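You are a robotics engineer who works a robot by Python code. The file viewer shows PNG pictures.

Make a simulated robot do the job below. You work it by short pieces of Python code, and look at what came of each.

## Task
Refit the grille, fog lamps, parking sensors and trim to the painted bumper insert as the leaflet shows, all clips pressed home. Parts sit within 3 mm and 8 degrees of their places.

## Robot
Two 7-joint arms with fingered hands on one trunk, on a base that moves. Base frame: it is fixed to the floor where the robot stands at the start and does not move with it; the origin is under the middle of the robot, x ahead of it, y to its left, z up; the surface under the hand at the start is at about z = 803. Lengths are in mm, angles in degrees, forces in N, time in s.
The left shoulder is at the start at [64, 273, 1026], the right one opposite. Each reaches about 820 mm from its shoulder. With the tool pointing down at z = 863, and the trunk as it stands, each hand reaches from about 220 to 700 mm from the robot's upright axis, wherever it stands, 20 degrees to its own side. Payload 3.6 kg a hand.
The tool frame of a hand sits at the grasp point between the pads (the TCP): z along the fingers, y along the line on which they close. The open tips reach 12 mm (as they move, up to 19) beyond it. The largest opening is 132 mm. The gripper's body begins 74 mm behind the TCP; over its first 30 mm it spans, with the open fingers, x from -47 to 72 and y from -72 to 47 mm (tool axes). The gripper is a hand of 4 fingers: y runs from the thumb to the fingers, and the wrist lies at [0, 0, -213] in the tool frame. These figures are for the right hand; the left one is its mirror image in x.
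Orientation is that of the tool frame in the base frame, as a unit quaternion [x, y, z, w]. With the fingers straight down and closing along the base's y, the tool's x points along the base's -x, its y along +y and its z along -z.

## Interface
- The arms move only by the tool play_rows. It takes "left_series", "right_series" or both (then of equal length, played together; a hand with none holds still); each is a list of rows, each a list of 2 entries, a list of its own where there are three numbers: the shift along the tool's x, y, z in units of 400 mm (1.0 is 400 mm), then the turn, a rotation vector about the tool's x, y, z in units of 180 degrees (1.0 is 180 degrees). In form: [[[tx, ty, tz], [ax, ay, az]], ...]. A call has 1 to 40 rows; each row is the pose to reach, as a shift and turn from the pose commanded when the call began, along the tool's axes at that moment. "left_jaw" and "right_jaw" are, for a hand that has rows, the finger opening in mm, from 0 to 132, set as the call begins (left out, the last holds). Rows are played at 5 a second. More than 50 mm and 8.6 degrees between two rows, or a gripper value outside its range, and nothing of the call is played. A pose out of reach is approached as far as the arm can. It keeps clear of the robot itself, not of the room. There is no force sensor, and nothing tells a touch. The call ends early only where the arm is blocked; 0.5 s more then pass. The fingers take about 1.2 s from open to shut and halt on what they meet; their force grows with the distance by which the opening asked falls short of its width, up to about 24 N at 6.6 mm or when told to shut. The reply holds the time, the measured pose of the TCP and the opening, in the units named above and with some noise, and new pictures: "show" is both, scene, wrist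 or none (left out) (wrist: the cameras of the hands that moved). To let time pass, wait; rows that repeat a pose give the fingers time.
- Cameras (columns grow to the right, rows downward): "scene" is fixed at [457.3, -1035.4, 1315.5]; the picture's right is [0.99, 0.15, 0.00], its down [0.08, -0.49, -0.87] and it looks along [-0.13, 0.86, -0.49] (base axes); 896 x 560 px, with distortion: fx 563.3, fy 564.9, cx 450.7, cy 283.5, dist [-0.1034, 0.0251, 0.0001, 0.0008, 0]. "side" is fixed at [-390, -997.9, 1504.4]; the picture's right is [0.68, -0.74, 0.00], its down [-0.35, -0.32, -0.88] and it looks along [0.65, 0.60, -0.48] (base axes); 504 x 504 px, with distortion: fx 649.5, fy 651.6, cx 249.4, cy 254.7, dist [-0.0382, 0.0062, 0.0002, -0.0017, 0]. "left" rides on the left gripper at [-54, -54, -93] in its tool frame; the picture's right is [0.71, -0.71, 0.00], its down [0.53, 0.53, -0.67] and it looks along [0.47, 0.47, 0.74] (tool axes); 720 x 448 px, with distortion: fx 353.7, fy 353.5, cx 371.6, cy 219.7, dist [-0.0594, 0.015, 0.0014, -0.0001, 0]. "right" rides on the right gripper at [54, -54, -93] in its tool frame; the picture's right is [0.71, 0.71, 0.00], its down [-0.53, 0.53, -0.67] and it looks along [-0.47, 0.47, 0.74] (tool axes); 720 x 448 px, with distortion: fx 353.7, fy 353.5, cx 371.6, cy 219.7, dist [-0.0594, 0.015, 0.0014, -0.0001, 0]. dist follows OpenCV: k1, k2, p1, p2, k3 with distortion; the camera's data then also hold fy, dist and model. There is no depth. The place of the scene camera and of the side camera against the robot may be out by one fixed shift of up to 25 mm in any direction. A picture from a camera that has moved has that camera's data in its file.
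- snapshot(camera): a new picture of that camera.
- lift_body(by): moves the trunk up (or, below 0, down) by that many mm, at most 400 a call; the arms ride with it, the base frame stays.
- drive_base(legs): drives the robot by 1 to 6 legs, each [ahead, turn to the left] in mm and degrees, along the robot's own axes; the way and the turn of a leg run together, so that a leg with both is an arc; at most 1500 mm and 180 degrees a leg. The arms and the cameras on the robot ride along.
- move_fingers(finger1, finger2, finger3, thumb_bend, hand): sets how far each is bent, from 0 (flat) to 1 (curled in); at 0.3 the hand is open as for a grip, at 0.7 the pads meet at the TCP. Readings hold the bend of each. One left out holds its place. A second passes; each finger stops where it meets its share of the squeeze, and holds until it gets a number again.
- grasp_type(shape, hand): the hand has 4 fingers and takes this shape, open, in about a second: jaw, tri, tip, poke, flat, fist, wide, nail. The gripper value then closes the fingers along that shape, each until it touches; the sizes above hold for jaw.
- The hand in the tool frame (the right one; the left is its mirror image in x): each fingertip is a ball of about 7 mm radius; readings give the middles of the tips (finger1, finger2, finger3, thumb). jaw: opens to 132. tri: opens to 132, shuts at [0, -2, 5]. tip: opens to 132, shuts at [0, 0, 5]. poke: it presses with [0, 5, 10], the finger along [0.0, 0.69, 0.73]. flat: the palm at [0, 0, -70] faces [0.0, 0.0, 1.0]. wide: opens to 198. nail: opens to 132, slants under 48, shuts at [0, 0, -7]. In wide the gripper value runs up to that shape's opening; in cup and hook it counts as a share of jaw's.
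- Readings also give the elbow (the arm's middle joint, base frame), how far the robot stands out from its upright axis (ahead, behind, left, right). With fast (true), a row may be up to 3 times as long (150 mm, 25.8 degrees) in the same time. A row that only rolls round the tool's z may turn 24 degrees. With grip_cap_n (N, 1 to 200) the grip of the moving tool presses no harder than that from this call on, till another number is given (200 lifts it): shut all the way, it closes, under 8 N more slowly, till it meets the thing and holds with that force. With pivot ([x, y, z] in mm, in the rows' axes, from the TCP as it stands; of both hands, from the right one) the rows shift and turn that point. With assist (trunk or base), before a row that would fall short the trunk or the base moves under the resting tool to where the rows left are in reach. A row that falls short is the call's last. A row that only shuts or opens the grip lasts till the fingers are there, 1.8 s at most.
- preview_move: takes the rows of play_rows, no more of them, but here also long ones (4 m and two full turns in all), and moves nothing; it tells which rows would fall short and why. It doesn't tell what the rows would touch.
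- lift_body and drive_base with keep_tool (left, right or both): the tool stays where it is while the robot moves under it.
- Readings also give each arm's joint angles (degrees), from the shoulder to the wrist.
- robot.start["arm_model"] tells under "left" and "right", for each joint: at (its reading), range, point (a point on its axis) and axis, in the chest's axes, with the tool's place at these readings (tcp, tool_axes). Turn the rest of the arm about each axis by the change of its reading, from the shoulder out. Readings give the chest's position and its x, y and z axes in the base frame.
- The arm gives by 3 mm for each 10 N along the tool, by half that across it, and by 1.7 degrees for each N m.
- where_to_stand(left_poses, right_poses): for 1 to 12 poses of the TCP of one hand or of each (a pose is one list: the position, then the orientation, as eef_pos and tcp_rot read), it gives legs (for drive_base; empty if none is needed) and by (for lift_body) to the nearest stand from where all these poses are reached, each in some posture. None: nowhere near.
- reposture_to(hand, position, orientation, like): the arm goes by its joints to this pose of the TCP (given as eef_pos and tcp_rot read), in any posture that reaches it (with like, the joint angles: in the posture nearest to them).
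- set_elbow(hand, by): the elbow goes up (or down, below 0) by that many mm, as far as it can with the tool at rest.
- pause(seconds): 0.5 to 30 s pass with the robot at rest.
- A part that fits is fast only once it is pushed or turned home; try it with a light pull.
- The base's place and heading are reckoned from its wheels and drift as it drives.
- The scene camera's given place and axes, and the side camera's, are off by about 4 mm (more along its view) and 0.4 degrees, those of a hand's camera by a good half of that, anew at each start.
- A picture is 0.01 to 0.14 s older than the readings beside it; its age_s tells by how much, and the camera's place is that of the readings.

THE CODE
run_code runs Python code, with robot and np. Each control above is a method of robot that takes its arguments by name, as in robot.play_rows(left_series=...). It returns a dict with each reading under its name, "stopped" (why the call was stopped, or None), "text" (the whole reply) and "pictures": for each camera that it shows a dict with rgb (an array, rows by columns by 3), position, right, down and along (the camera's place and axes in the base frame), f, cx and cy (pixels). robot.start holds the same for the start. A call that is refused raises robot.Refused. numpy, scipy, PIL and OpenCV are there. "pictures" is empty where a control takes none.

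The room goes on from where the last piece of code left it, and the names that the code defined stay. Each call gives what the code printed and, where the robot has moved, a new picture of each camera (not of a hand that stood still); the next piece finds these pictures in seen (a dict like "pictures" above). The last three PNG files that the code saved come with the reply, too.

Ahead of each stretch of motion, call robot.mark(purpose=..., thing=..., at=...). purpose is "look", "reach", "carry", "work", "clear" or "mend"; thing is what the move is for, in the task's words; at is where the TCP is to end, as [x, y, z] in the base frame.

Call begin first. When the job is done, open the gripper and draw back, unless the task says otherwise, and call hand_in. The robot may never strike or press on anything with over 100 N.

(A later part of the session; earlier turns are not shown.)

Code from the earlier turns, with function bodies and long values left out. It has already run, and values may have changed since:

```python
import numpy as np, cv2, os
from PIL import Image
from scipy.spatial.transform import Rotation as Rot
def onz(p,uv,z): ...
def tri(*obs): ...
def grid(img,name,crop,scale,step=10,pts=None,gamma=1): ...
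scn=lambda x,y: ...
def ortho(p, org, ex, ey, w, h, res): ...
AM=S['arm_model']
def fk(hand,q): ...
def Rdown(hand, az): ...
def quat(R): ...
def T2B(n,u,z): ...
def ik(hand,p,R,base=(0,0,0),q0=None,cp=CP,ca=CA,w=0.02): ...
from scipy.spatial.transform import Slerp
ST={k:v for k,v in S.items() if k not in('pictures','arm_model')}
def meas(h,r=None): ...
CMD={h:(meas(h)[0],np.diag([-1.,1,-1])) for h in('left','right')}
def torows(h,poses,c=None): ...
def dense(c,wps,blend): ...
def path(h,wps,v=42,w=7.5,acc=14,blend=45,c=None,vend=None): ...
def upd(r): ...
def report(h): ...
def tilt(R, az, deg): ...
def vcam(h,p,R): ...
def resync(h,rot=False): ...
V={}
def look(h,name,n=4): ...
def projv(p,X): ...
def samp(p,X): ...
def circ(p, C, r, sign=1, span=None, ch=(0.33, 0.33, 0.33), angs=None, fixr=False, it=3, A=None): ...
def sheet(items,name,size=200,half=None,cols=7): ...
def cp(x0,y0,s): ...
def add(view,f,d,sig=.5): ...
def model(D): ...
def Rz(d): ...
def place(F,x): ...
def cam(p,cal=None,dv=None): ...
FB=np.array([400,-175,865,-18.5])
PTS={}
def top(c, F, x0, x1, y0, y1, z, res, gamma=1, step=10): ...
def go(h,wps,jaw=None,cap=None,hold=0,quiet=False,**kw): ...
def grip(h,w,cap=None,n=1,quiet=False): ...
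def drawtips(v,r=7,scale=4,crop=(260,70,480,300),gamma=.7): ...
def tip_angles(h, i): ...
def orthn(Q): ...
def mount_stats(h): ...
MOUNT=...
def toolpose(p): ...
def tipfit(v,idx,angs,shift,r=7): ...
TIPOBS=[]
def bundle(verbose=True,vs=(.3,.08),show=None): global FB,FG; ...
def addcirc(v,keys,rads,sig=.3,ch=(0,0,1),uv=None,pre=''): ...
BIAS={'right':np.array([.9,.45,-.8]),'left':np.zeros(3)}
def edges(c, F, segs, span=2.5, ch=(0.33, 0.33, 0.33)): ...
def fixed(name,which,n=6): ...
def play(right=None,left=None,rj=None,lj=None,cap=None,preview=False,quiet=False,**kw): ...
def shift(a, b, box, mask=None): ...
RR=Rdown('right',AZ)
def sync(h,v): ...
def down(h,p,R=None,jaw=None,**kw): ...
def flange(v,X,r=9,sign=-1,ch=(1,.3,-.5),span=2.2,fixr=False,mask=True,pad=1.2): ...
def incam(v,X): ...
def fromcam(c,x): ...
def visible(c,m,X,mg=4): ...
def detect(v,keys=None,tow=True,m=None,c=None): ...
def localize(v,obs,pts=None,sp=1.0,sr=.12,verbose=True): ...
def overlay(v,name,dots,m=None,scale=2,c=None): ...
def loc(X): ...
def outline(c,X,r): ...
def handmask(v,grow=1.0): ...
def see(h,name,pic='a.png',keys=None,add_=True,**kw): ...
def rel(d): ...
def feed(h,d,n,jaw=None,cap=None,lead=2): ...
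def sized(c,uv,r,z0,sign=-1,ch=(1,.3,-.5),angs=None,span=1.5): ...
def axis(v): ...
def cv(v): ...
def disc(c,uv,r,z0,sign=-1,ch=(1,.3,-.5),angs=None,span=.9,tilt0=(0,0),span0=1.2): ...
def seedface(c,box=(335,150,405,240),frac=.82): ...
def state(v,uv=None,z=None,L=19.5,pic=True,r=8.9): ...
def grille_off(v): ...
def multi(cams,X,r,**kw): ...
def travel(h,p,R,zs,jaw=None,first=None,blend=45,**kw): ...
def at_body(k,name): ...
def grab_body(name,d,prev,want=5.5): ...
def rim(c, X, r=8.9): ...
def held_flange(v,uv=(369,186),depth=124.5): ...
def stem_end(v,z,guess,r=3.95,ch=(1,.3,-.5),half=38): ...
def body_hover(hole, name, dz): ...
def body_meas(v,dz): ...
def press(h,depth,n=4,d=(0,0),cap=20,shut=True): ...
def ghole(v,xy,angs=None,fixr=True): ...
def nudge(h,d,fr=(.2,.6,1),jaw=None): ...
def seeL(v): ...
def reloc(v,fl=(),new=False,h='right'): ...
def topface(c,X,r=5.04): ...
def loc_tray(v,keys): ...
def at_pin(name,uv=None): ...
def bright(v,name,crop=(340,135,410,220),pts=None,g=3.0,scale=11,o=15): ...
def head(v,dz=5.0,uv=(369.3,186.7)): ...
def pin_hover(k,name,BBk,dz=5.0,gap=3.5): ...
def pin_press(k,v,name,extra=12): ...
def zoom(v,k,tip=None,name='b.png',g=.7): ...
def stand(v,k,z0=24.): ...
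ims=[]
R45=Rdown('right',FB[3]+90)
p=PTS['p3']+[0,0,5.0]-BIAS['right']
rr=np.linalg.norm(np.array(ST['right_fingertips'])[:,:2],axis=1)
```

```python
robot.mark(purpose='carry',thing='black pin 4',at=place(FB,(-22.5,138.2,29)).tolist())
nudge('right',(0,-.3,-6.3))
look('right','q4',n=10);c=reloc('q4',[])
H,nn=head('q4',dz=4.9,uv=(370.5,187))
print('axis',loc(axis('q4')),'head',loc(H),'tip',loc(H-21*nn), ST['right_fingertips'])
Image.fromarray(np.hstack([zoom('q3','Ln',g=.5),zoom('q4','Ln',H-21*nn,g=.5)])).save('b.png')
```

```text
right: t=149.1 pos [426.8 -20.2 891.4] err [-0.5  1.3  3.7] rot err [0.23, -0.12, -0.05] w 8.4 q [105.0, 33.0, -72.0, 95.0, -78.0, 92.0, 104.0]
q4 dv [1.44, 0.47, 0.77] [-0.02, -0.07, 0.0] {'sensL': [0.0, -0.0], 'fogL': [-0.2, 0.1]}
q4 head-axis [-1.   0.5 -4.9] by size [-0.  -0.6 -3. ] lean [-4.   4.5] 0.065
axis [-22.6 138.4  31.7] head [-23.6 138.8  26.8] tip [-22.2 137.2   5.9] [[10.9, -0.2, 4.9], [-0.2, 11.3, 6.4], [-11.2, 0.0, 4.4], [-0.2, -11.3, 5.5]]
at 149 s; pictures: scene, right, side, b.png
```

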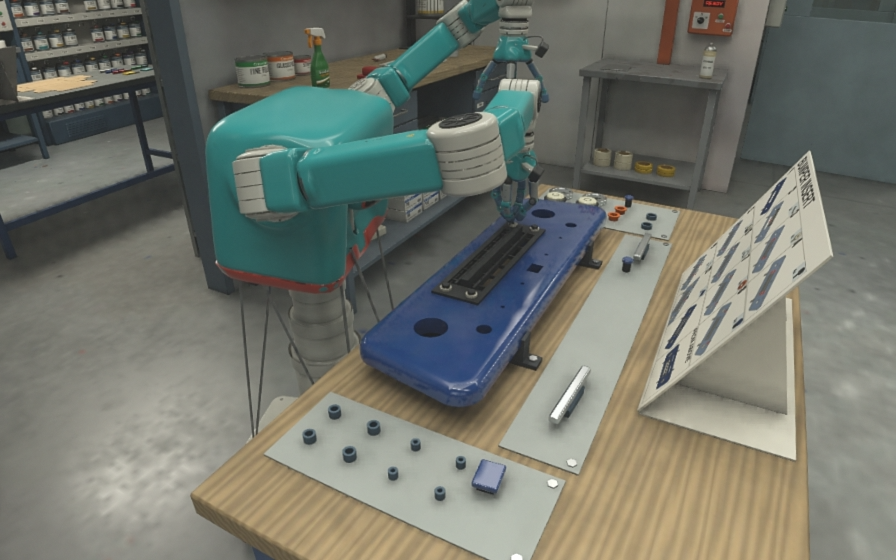

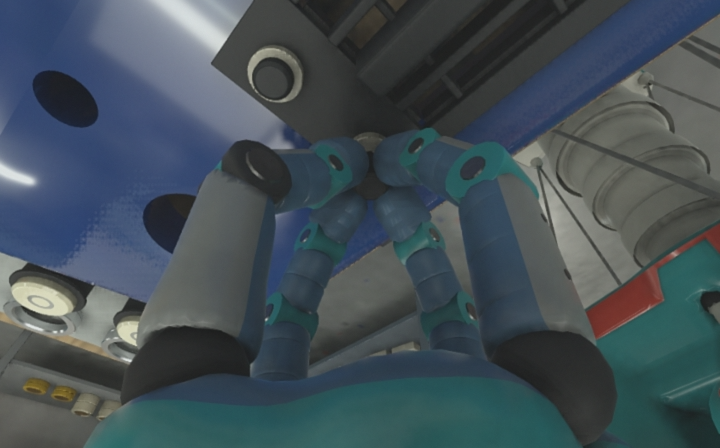

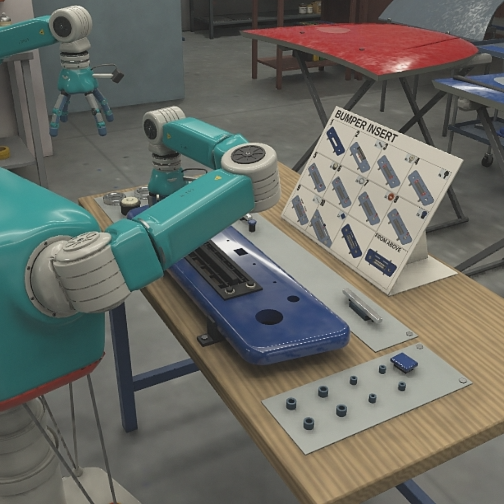

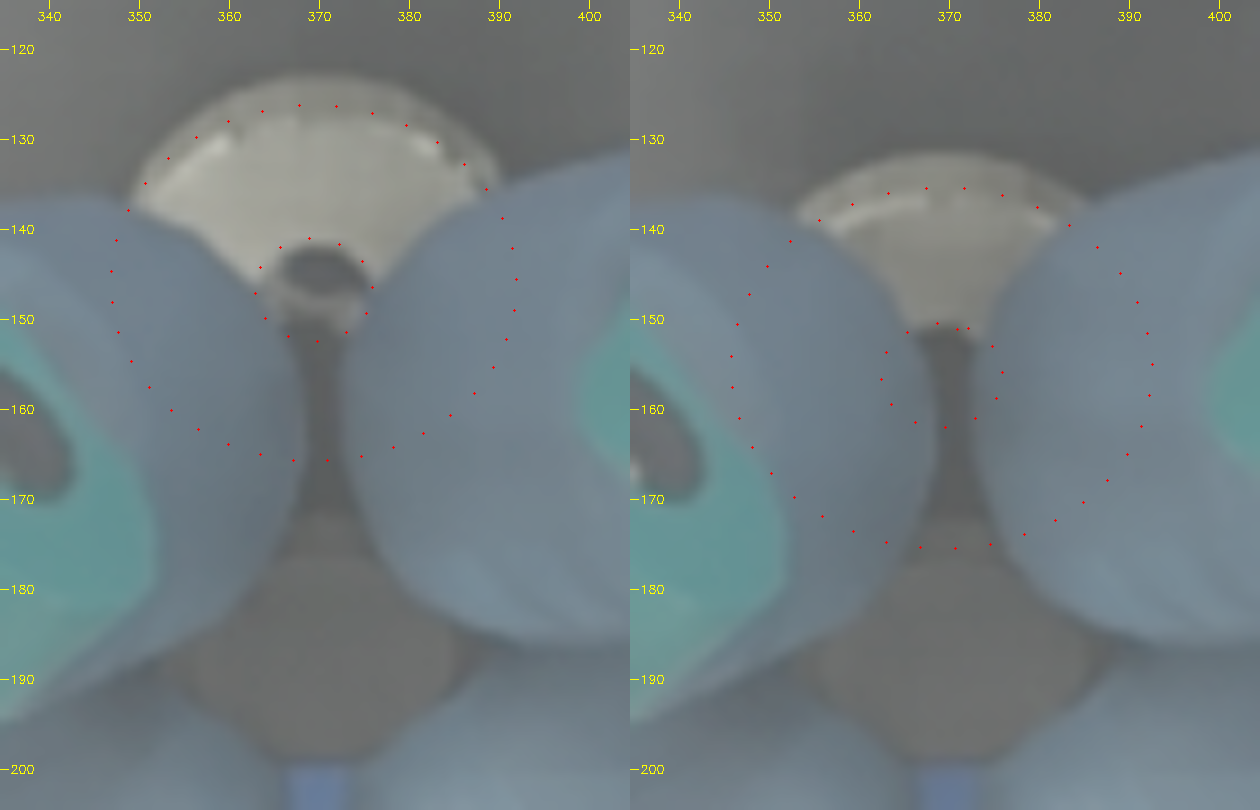

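```python
feed('right',rel((.9,-.3,-3.2)),2)
grip('right',22)
look('right','q5',n=8);c=reloc('q5',[]);stand('q5','Ln',25.5)
```

```text
right: t=149.7 pos [427.3 -20.3 888.3] err [-0.8  1.8  3.8] rot err [0.23, -0.12, 0.11] w 8.5 q [105.0, 33.0, -72.0, 95.0, -78.0, 92.0, 104.0]
right: t=150.9 pos [427.3 -20.9 887.3] err [-0.8  1.2  2.8] rot err [0.23, -0.12, 0.11] w 20.9 q [105.0, 33.0, -72.0, 95.0, -78.0, 92.0, 104.0]
q5 dv [0.23, 0.31, 0.4] [-0.01, -0.02, -0.01] {'sensL': [-0.0, 0.0]}
axis [-22.4 138.1  29.1] head by size [-14.9 130.2  40.3] if over bore [-22.4 137.8  26.2] lean [-3.1  1.8] 0.055
at 151 s; pictures: scene, right, side, b.png
```

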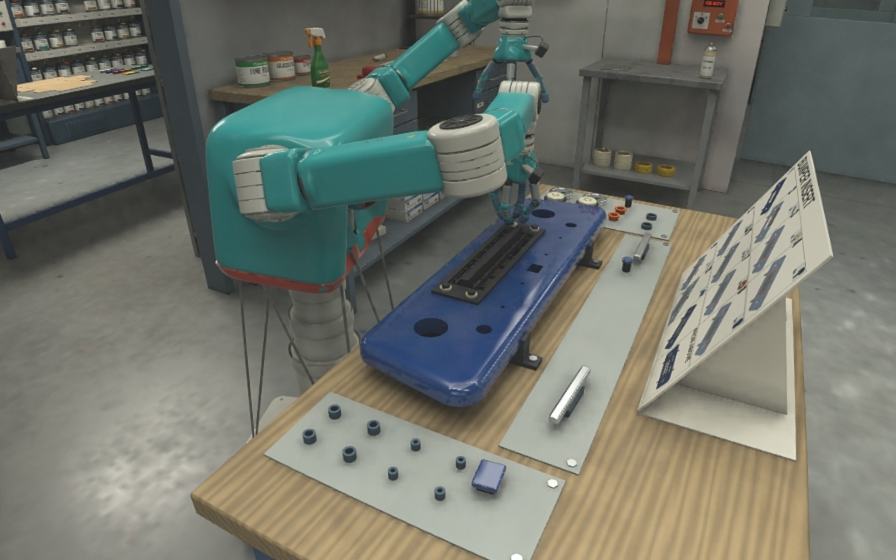

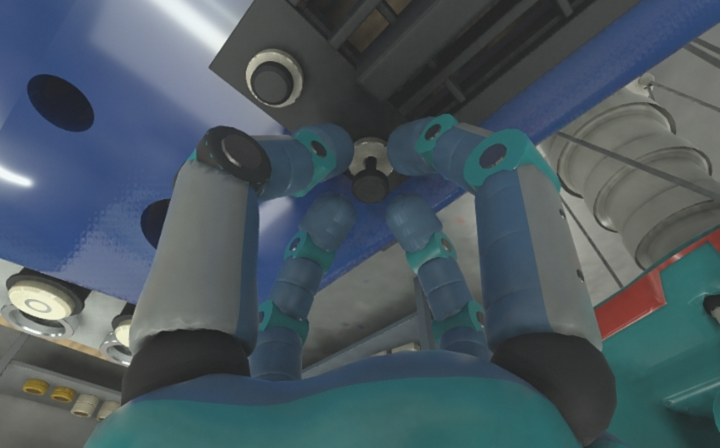

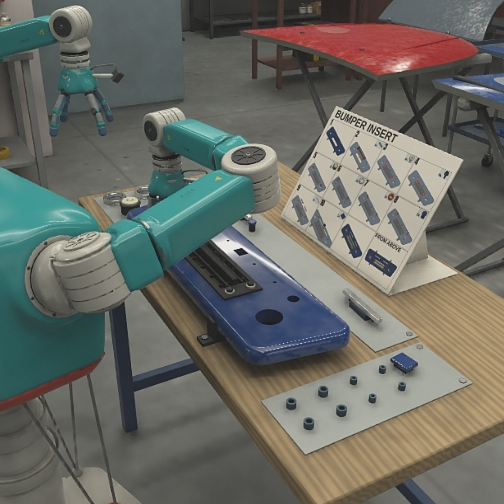

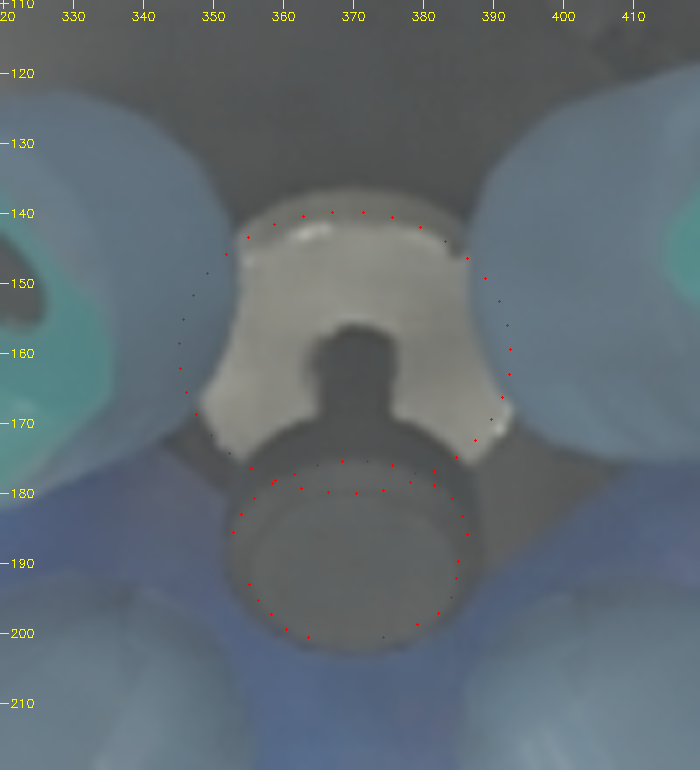

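```python
a=loc(axis('q5'));d=np.array([-22.3,137.8,42.5])-a
robot.mark(purpose='work',thing='black pin 4',at=place(FB,(-22.1,138.1,27.6)).tolist())
nudge('right',d,fr=(.6,1))
press('right',14.9+12,n=6)
look('right','q6',n=6);c=reloc('q6',[]);print(loc(axis('q6')),ST['right_fingertips'])
# reach study for a turned base (nothing moves)
def equiv(p,R,th):
    Q=Rz(-th);o=np.array([-0.9,3.6,0]);return o+Q@(np.array(p)-o),Q@R
def reach(h,p,R,th=0):
    p,R=equiv(p,R,th);c=CMD[h]
    rows=torows(h,[(np.r_[(c[0][:2]+p[:2])/2,max(c[0][2],p[2]+60)],Slerp([0,1],Rot.from_matrix([c[1],R]))(.5).as_matrix()),(p+[0,0,60],R),(p,R)])
    r=robot.preview_move(**{h+'_series':rows});return 'every row is in reach' in r['text'],r['text']
tg={'fogR':place(FB,(5.9,-235.5,15)),'sensR':place(FB,(74,-205.3,12)),'fogL':place(FB,(5.9,235.5,15)),'sensL':place(FB,(74,205.3,12)),'lampn':T2B(385,390,822),'lampf':T2B(470,390,822),'ringn':T2B(385,460,815),'ringf':T2B(470,460,815),'or1':np.r_[PTS['or1'][:2],818],'or2':np.r_[PTS['or2'][:2],818],'s1':PTS['s1']+[0,0,4],'s2':PTS['s2']+[0,0,4]}
for th in(-36,-40,-44):
    print(th,{k:reach('left',p,Rdown('left',135+th),th)[0] for k,p in tg.items()})
```

```text
right: t=151.8 pos [427.6 -21.6 901. ] err [-0.5  0.8  3.1] rot err [0.23, -0.12, -0.05] w 21.2 q [106.0, 33.0, -71.0, 94.0, -77.0, 93.0, 103.0]
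right: t=154.0 pos [427.2 -20.6 886.1] err [-0.9  1.8 15.1] rot err [0.56, -0.59, -0.05] w 0.1 q [104.0, 33.0, -72.0, 96.0, -79.0, 92.0, 104.0]
q6 dv [-0.28, 1.66, 0.33] [-0.02, 0.0, -0.05] {'sensL': [-0.0, 0.1], 'fogL': [-0.0, -0.2]}
[-21.7 137.2  27.8] [[7.0, 0.6, 7.2], [0.7, 6.3, 5.2], [-6.7, 0.1, 6.2], [-0.4, -5.1, 5.6]]
-36 {'fogR': False, 'sensR': False, 'fogL': True, 'sensL': True, 'lampn': True, 'lampf': True, 'ringn': True, 'ringf': True, 'or1': True, 'or2': True, 's1': True, 's2': True}
-40 {'fogR': False, 'sensR': True, 'fogL': True, 'sensL': True, 'lampn': True, 'lampf': True, 'ringn': True, 'ringf': True, 'or1': True, 'or2': True, 's1': True, 's2': True}
-44 {'fogR': False, 'sensR': True, 'fogL': True, 'sensL': True, 'lampn': False, 'lampf': True, 'ringn': False, 'ringf': True, 'or1': True, 'or2': True, 's1': True, 's2': True}
at 154 s; pictures: scene, right, side
```

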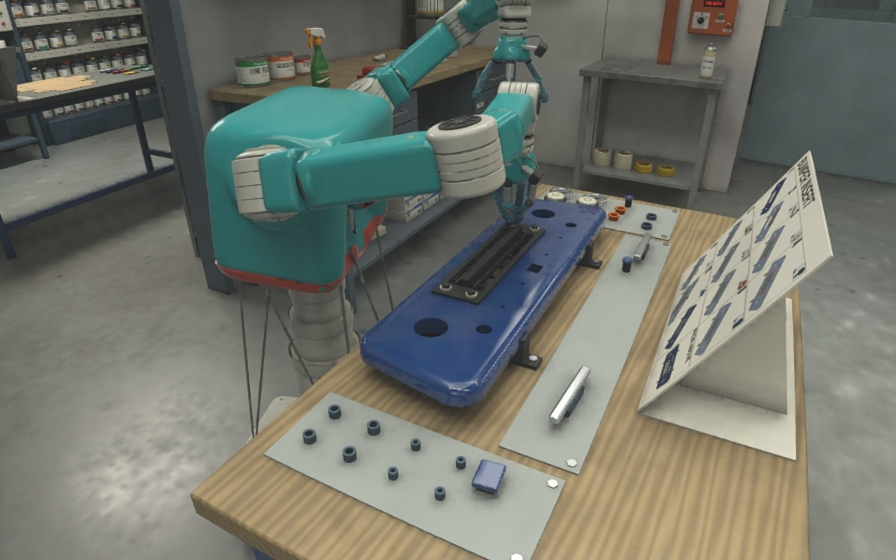

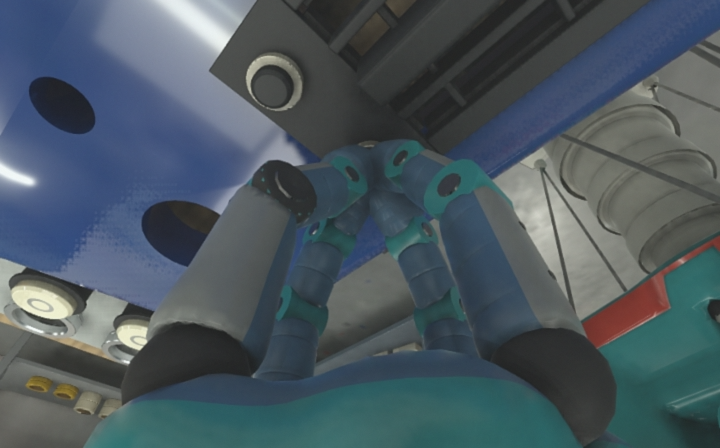

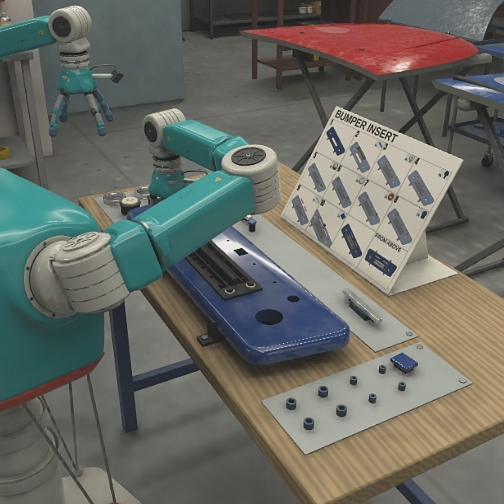

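```python
for k,th in (('fogR',-40),('fogR',-44),('lampn',-44),('ringn',-44)):
    t=reach('left',tg[k],Rdown('left',135+th),th)[1]
    print(k,th,equiv(tg[k],np.eye(3),th)[0],' '.join(l for l in t.split('\n') if 'fingertips' not in l)[:700]);print()
print(AM['left']['range'],AM['left']['at'])
```

```text
fogR -40 [503.  -77.4 873.7] left hand would fall short: row 1, 2, 3 (row 1: the arm would meet the other arm; short by 21.0 mm and 0.0 degrees; the last pose is in reach with the trunk moved by -200.0 mm; with assist the robot looks for a place from which the rows are in reach)

fogR -44 [507.4 -42.1 873.7] left hand would fall short: row 2, 3 (row 2: the arm would meet the other arm; short by 192.0 mm and 0.0 degrees; the last pose is in reach with the trunk moved by 50.0 mm; with assist the robot looks for a place from which the rows are in reach)

lampn -44 [181.8 519.4 822. ] left hand would fall short: row 2, 3 (row 2: joint 2 at its end (1 is at the shoulder); short by 12.0 mm and 0.0 degrees; another posture of the arm reaches the last pose; with assist the robot looks for a place from which the rows are in reach)

ringn -44 [151.7 582.6 815. ] left hand would fall short: row 1, 2, 3 (row 1: joint 6 at its end (1 is at the shoulder); short by 8.0 mm and 0.0 degrees; another posture of the arm reaches the last pose; with assist the robot looks for a place from which the rows are in reach)

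[[-66.0, 170.0], [-23.0, 147.0], [-147.0, 147.0], [2.0, 144.0], [-164.0, 164.0], [-115.0, 115.0], [-172.0, 172.0]] [127.04, 30.05, -61.74, 66.59, -64.02, 115.21, -15.49]
at 154 s; pictures: scene, side
```

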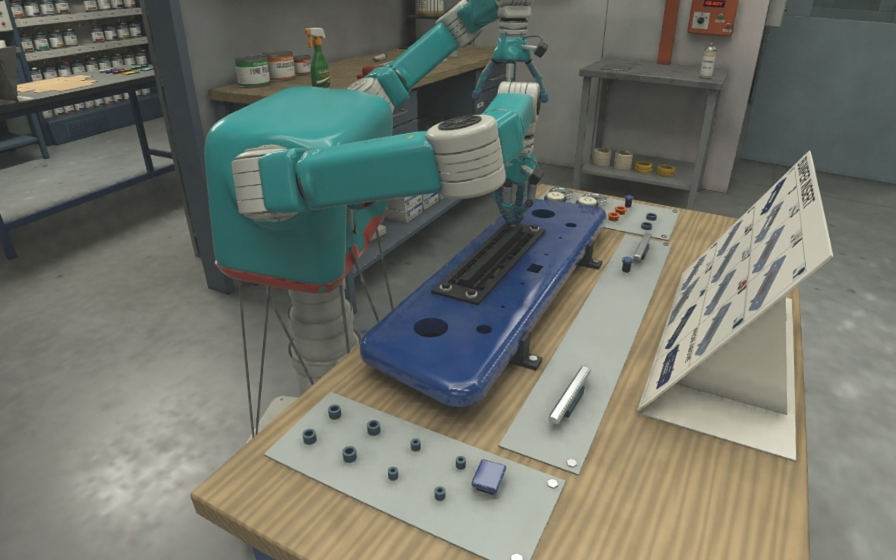

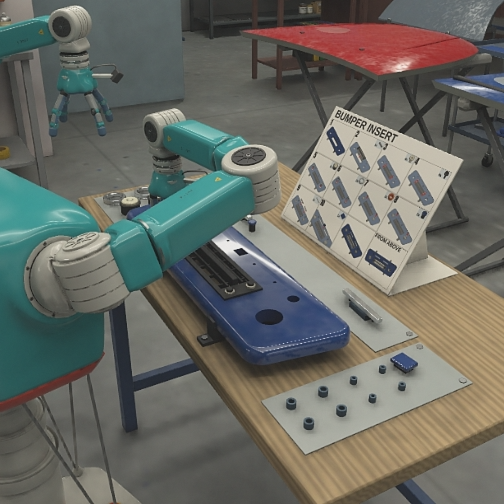

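```python
c1=fixed('scq','scene',n=10);c2=fixed('sdq','side',n=10)
a=grid(V['scq']['rgb'],'a.png',(520,170,690,280),7)
b=grid(V['sdq']['rgb'],'b.png',(80,165,230,235),8)
c=grid(V['q6']['rgb'],'c.png',(0,250,200,380),6)
```

```text
at 154 s; pictures: a.png, b.png, c.png
```

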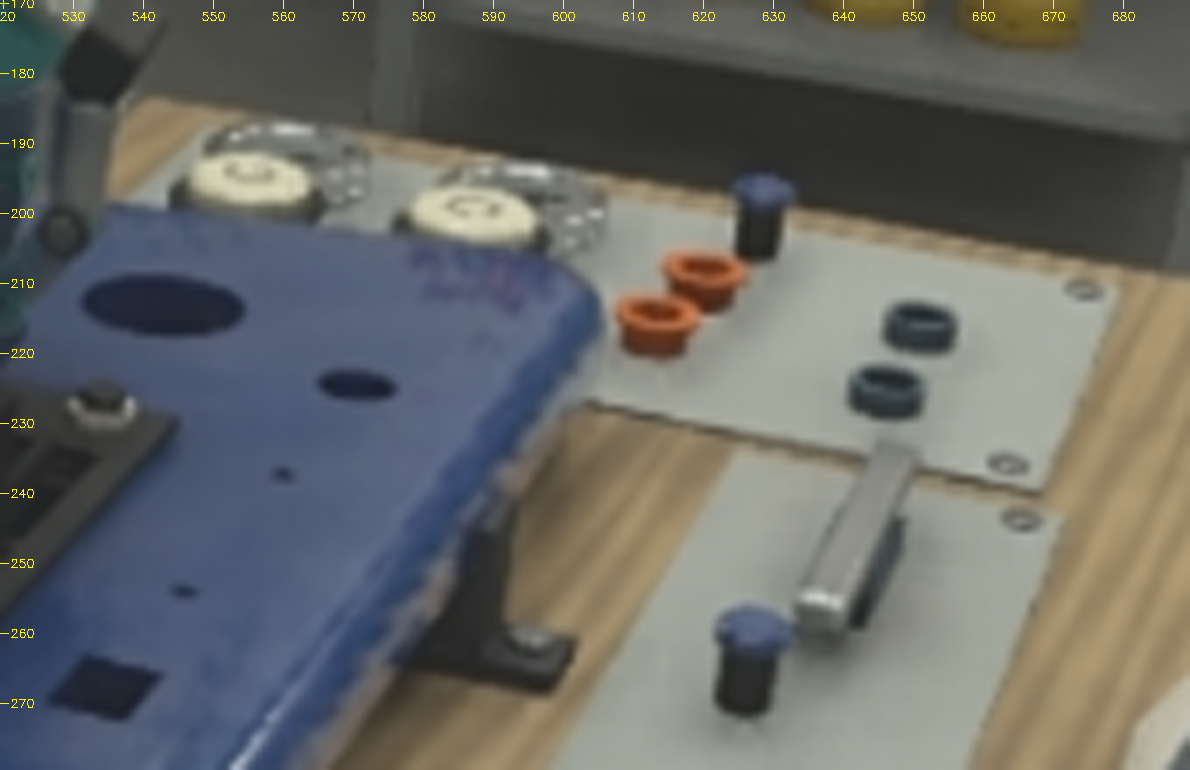

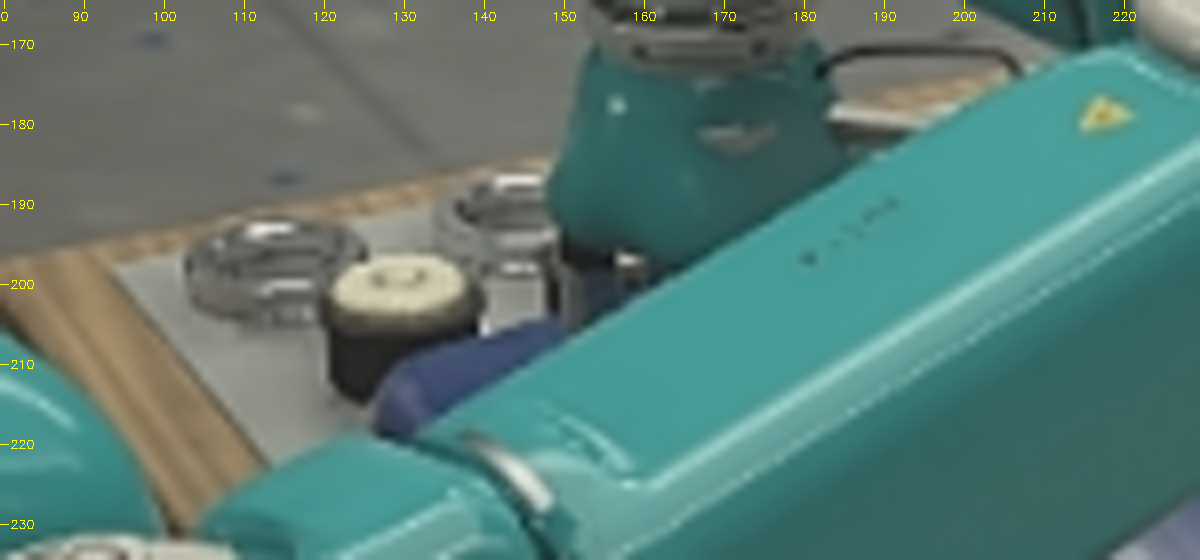

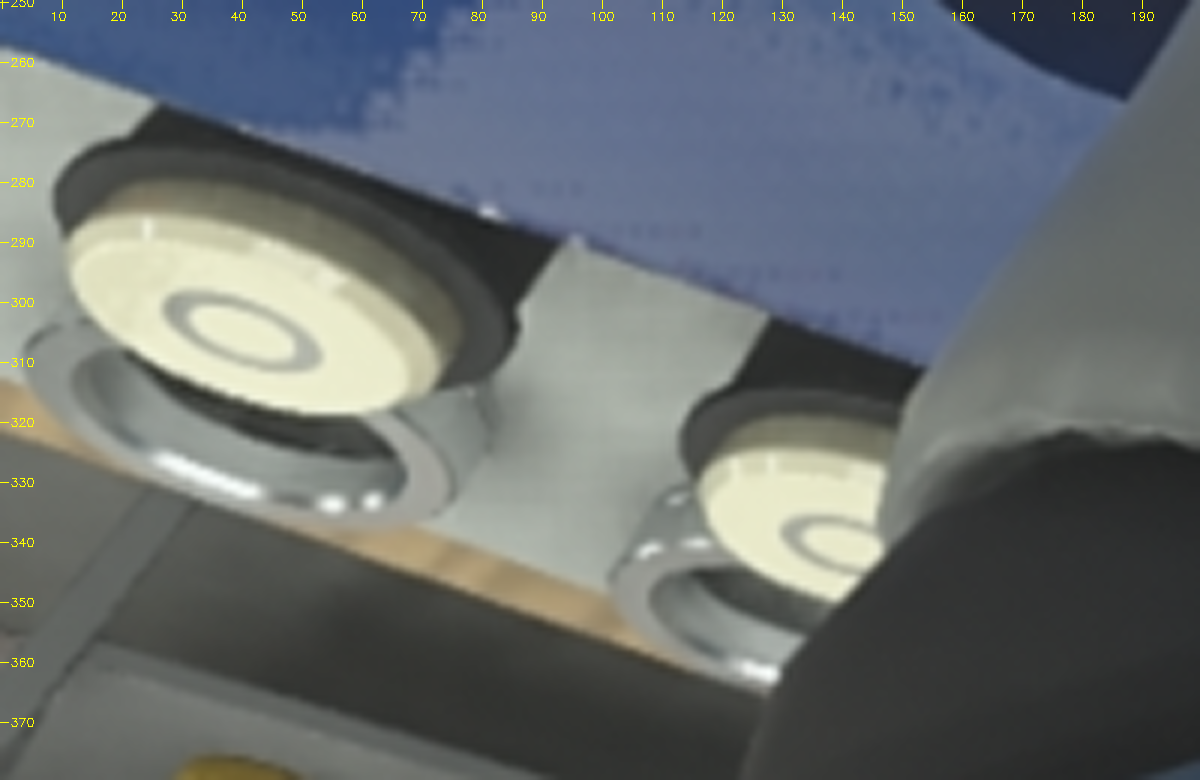

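```python
q=cv('q6')
LN,e=tri((q,(141,341.5)),(c1,(555.2,194.3)),(c2,(129.2,199.2)));print(LN,loc(LN),e)
LF,e=tri((q,(40,305)),(c1,(587.3,199.2)));print(LF,loc(LF),e)
print([ (v,V[v]['hand']) for v in V if V[v]['hand']=='left'])
L=loc(LF)
pts=np.r_[outline(q,LF,21.5),outline(q,LF-[0,0,2],23),outline(q,LF-[0,0,9],23),outline(q,LF-[0,0,9],28)]
grid(q['rgb'],'a.png',(0,250,200,380),6,pts=pts,gamma=.7)
sdc=cam('sd0');grid(V['sd0']['rgb'],'b.png',(80,165,230,235),8)
ll=look('left','lq',n=8);Image.fromarray(ll['rgb']).save('c.png')
```

```text
[514.  240.4 836.8] [-23.9 412.3 -21.9] [array([ 0.2, -1.2]), array([-0.1, -0.3]), array([-0.1, -0.1])]
[587.8 222.3 836.1] [ 51.8 419.  -22.6] [array([ 0.5, -0.5]), array([ 0.1, -0.2])]
[('l0', 'left')]
at 154 s; pictures: a.png, b.png, c.png
```

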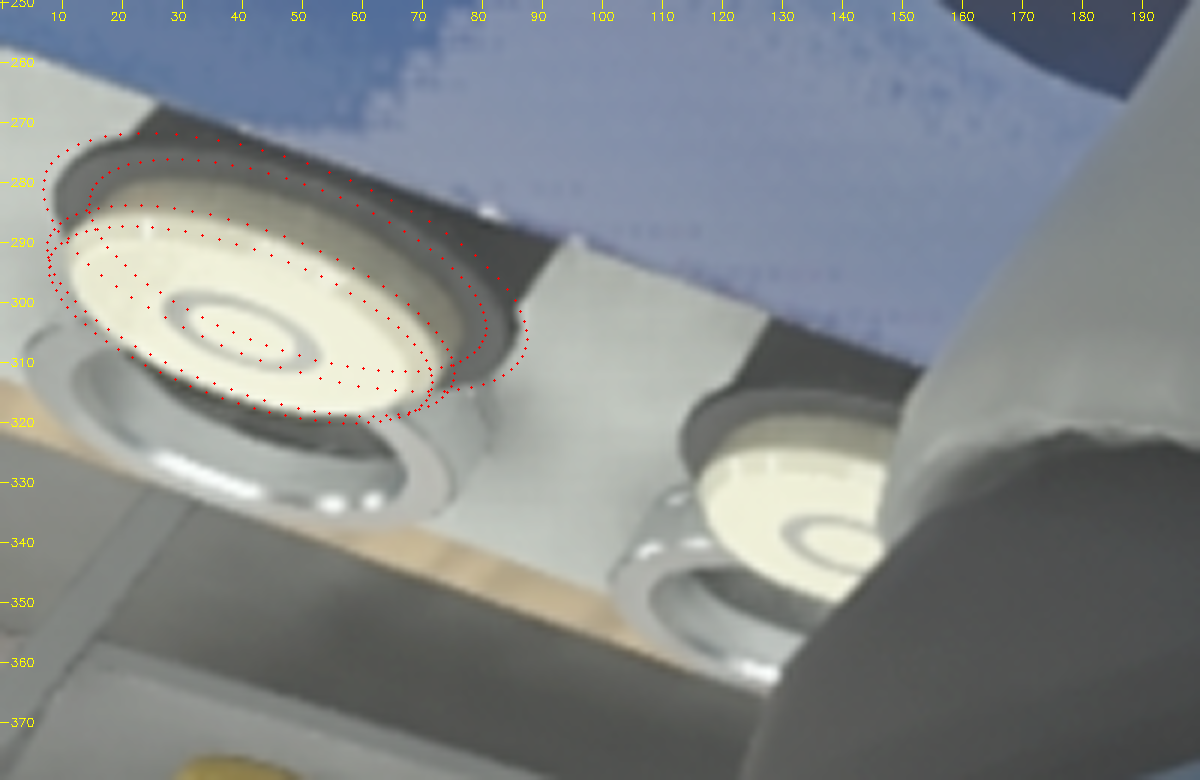

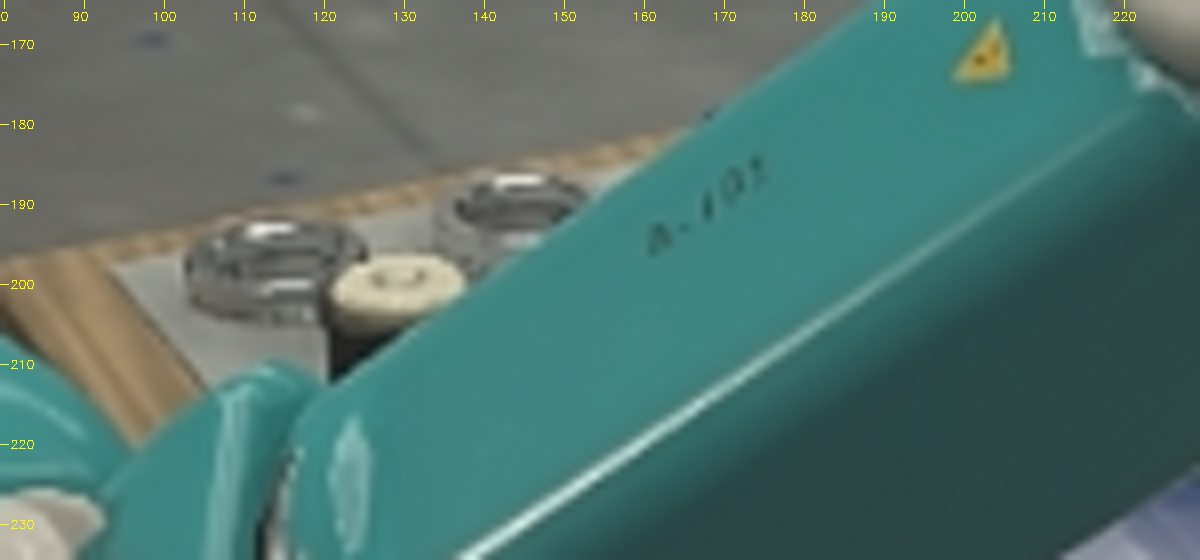

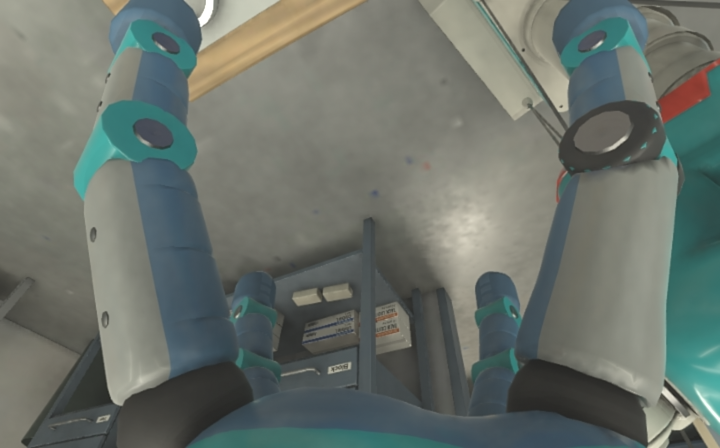

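```python
RL=Rdown('left',FB[3]+90)
c0=CMD['right'];pre=[(c0[0]+[0,0,dz],c0[1]) for dz in(28,45)]
PARK=np.array([390,-390,990.])
pr=pre+path('right',[(np.r_[c0[0][:2],950],RR),(PARK,RR)],c=pre[-1],blend=40,v=45)
pl=path('left',[(np.r_[LN[:2],950],RL),(np.r_[LN[:2],882],RL)],blend=50,v=26)
print(len(pr),len(pl))
if play(right=pr,left=pl,preview=True):
    robot.mark(purpose='reach',thing='fog lamp 1',at=np.r_[LN[:2],882].tolist())
    play(right=pr,left=pl,rj=50,lj=74)
    look('left','L1',n=10);print(ST['left_fingertips']);Image.fromarray(V['L1']['rgb']).resize((1440,896),Image.BICUBIC).save('a.png')
```

```text
14 13
14 rows: every row is in reach
right: t=157.3 pos [ 389.1 -390.1  991.2] err [-0.9 -0.1  1.2] rot err [0.07, -0.09, -0.05] w 50.9 q [92.0, 94.0, -56.0, 110.0, -66.0, 107.0, 62.0]
left: t=157.3 pos [511.1 240.3 880.6] err [-2.9 -0.1 -1.4] rot err [-0.01, 0.41, 0.24] w 74.3 q [97.0, 61.0, -76.0, 93.0, -78.0, 92.0, -101.0]
[[-43.0, -0.3, 4.8], [0.3, 43.2, 4.0], [43.2, -0.7, 5.4], [0.4, -44.3, 5.5]]
at 157 s; pictures: scene, right, left, side, a.png
```

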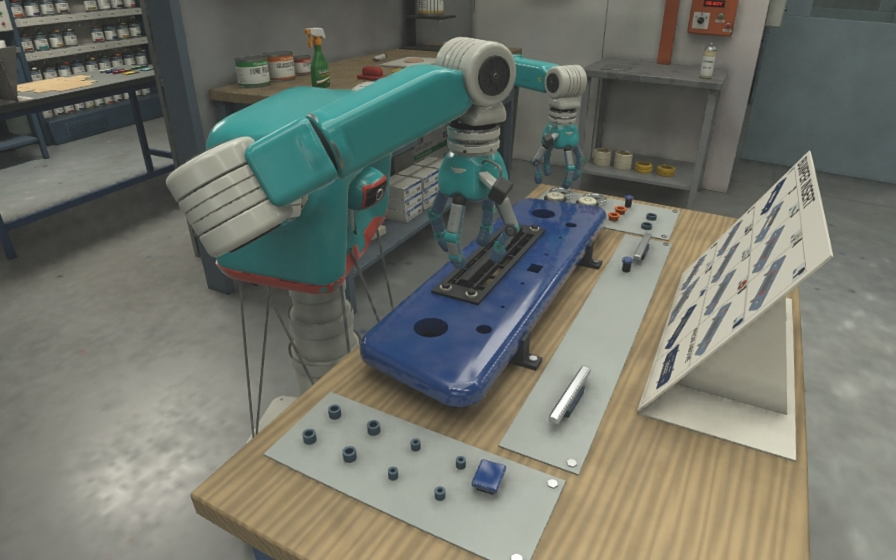

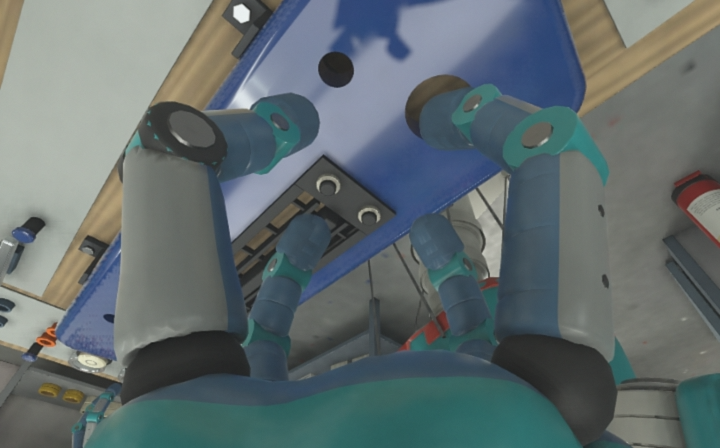

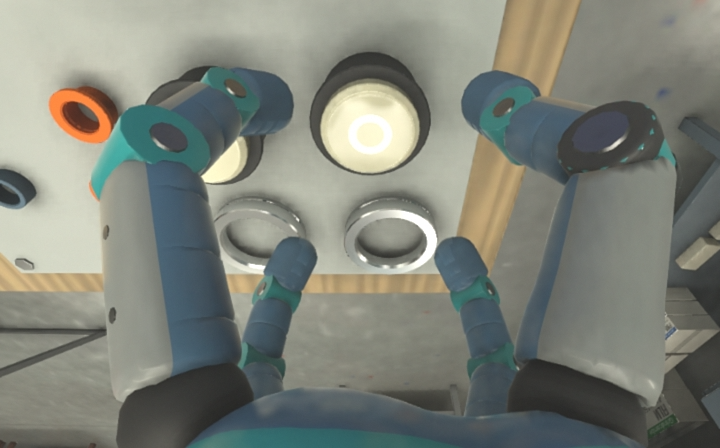

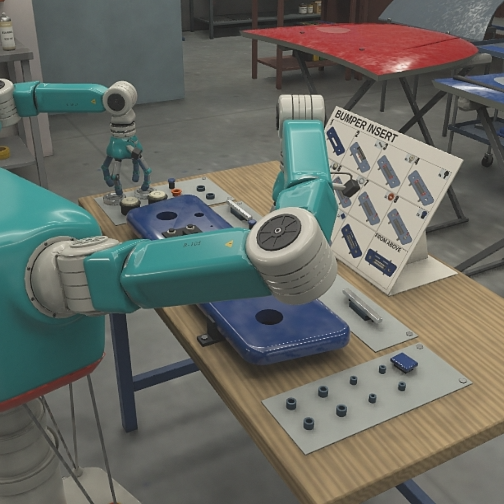

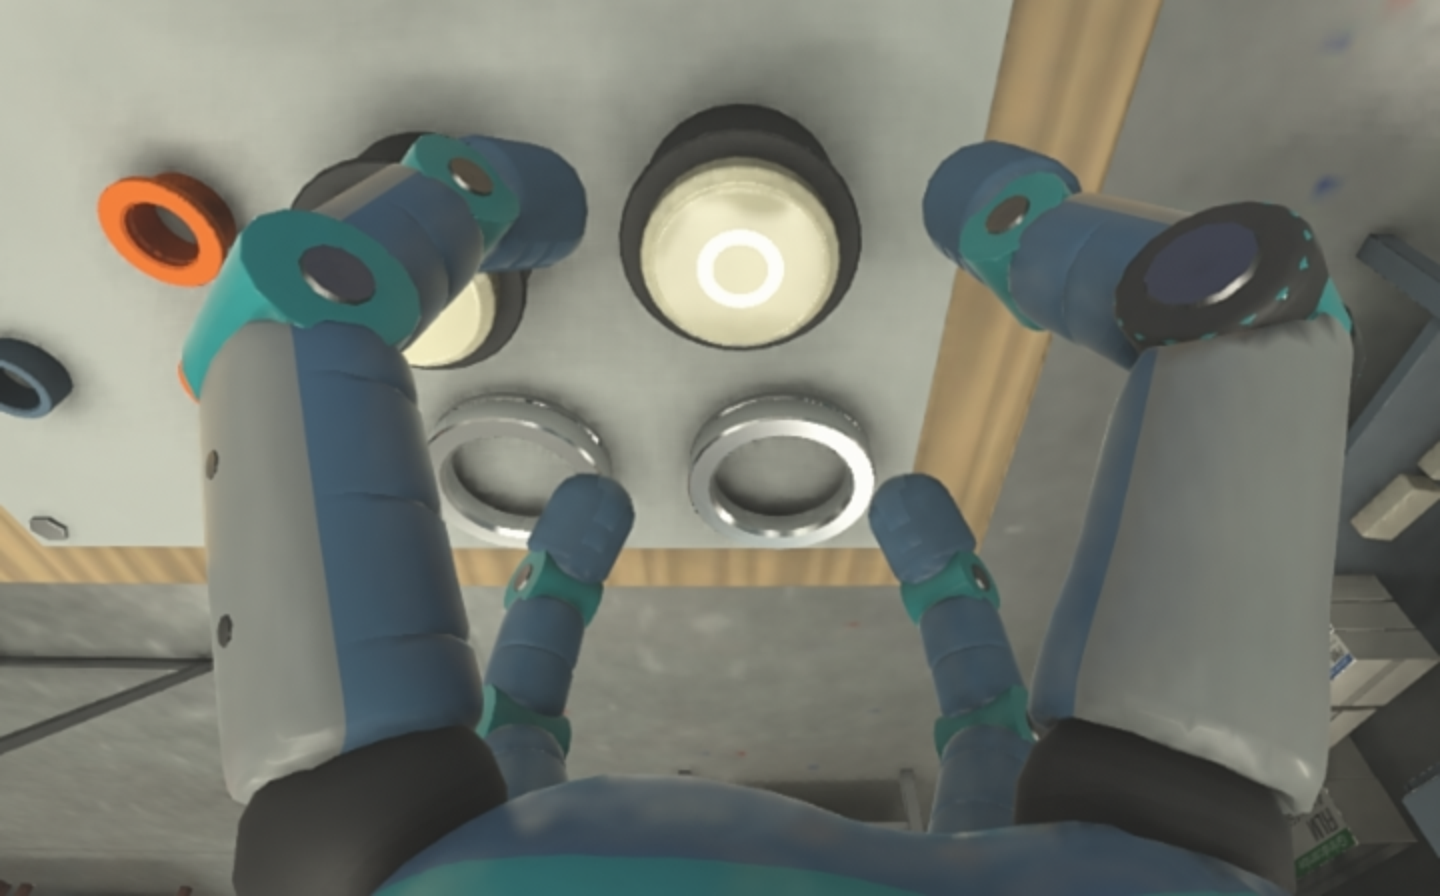

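```python
print(TIPOBS[:12],len(TIPOBS)); print(MOUNT)
c=cam('L1');p,R=toolpose('L1');print(p,meas('left')[0],c['cx'],c['cy'])
print([projv(c,p+R@t) for t in V['L1']['tips']])
C,r_=circ(c,onz(c,(370.3,134.3),836.5),8.9,sign=-1,ch=(0,0,1),span=1.2);print('mark outer',C,r_,circ.res)
C1,r1=circ(c,C,5.6,sign=1,ch=(0,0,1),span=1.2);print('mark inner',C1,r1,circ.res)
pts=np.r_[outline(c,C,r_),outline(c,C,19.8),outline(c,C-[0,0,1.5],21.3),outline(c,C-[0,0,7],21.3),outline(c,C-[0,0,7],27),outline(c,C-[0,0,33.8],23.8)]
grid(c['rgb'],'a.png',(290,40,450,190),7,pts=pts,gamma=.6)
```

```text
[('g1', 0, array([460.4, 111.7])), ('g1', 1, array([438.6, 240.4])), ('g1', 2, array([301.2, 240.5])), ('g1', 3, array([279.4, 110. ])), ('g2', 0, array([401.1, 167.3])), ('g2', 1, array([397.6, 214.6])), ('g2', 2, array([325.6, 220.2])), ('g2', 3, array([318.8, 142.6])), ('r0', 1, array([482.7, 279. ])), ('r0', 2, array([256.4, 278.7])), ('v1', 1, array([483.7, 278.4])), ('v1', 2, array([256. , 278.4]))] 14
{'right': (array([ 53.6, -53.6, -93.4]), array([[ 0.7, -0.5, -0.5],
       [ 0.7,  0.5,  0.5],
       [ 0. , -0.7,  0.7]])), 'left': (array([-53.6, -53.6, -93.4]), array([[ 0.7,  0.5,  0.5],
       [-0.7,  0.5,  0.5],
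       [ 0. , -0.7,  0.7]]))}
[512.3 241.4 881.1] [511.1 240.3 880.6] 371.6 219.7
[array([[271.8, 111.1]]), array([[299.5, 256.1]]), array([[451.7, 252.2]]), array([[484.4, 108.5]])]
mark outer [513.5 239.5 836.5] 9.301355869942277 0.03662026624114212
mark inner [513.5 239.5 836.5] 5.921044649655078 0.03457032005517213
at 157 s; pictures: a.png
```

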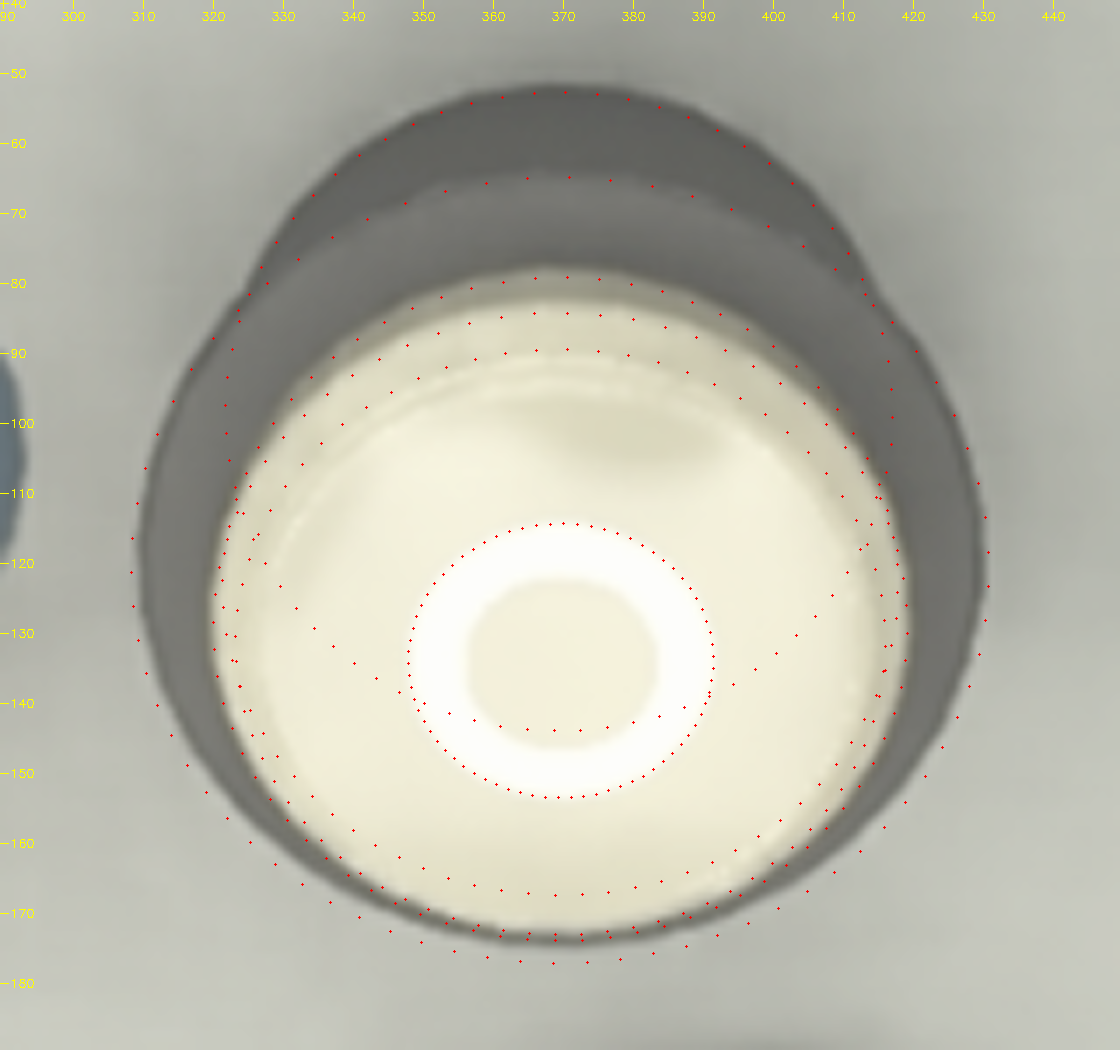

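```python
Cf,rf=circ(c,C-[0,0,8],27,sign=1,span=1.5,angs=np.r_[np.arange(-30,175,4.)]);print('flange',Cf-C,rf,circ.res)
d=np.r_[(C-toolpose('L1')[0])[:2],832-880.9]
robot.mark(purpose='reach',thing='fog lamp 1',at=np.r_[C[:2],832].tolist())
down('left',CMD['left'][0]+d)
look('left','L2',n=10);c=cam('L2');p,R=toolpose('L2')
C2,r_=circ(c,C,9.3,sign=-1,ch=(0,0,1),span=3);print('mark',C2,r_,circ.res,'-tcp',C2-p,projv(c,C2))
print(ST['left_fingertips'])
pts=np.r_[outline(c,C2,r_),outline(c,C2-[0,0,8],21.3),outline(c,C2-[0,0,8],27),outline(c,C2-[0,0,33.8],23.8),projv(c,p+V['L2']['tips']@R.T)]
grid(c['rgb'],'a.png',(220,50,530,300),4,pts=pts,gamma=.6)
```

```text
flange [-0.2 -0.4 -8. ] 26.782991369538678 0.04427676822925797
left: t=158.7 pos [513.2 236.8 831. ] err [-2.  -1.7 -2.1] rot err [-0.01, 0.41, 0.24] w 74.3 q [93.0, 60.0, -77.0, 94.0, -82.0, 87.0, -100.0]
mark [513.5 240.3 836.5] 7.857653718479481 0.1855609108109979 -tcp [-1.2  1.9  3.9] [[380.8 213.8]]
[[-43.0, -0.3, 4.8], [0.3, 43.2, 4.0], [43.2, -0.7, 5.4], [0.4, -44.3, 5.5]]
at 159 s; pictures: scene, left, side, a.png
```

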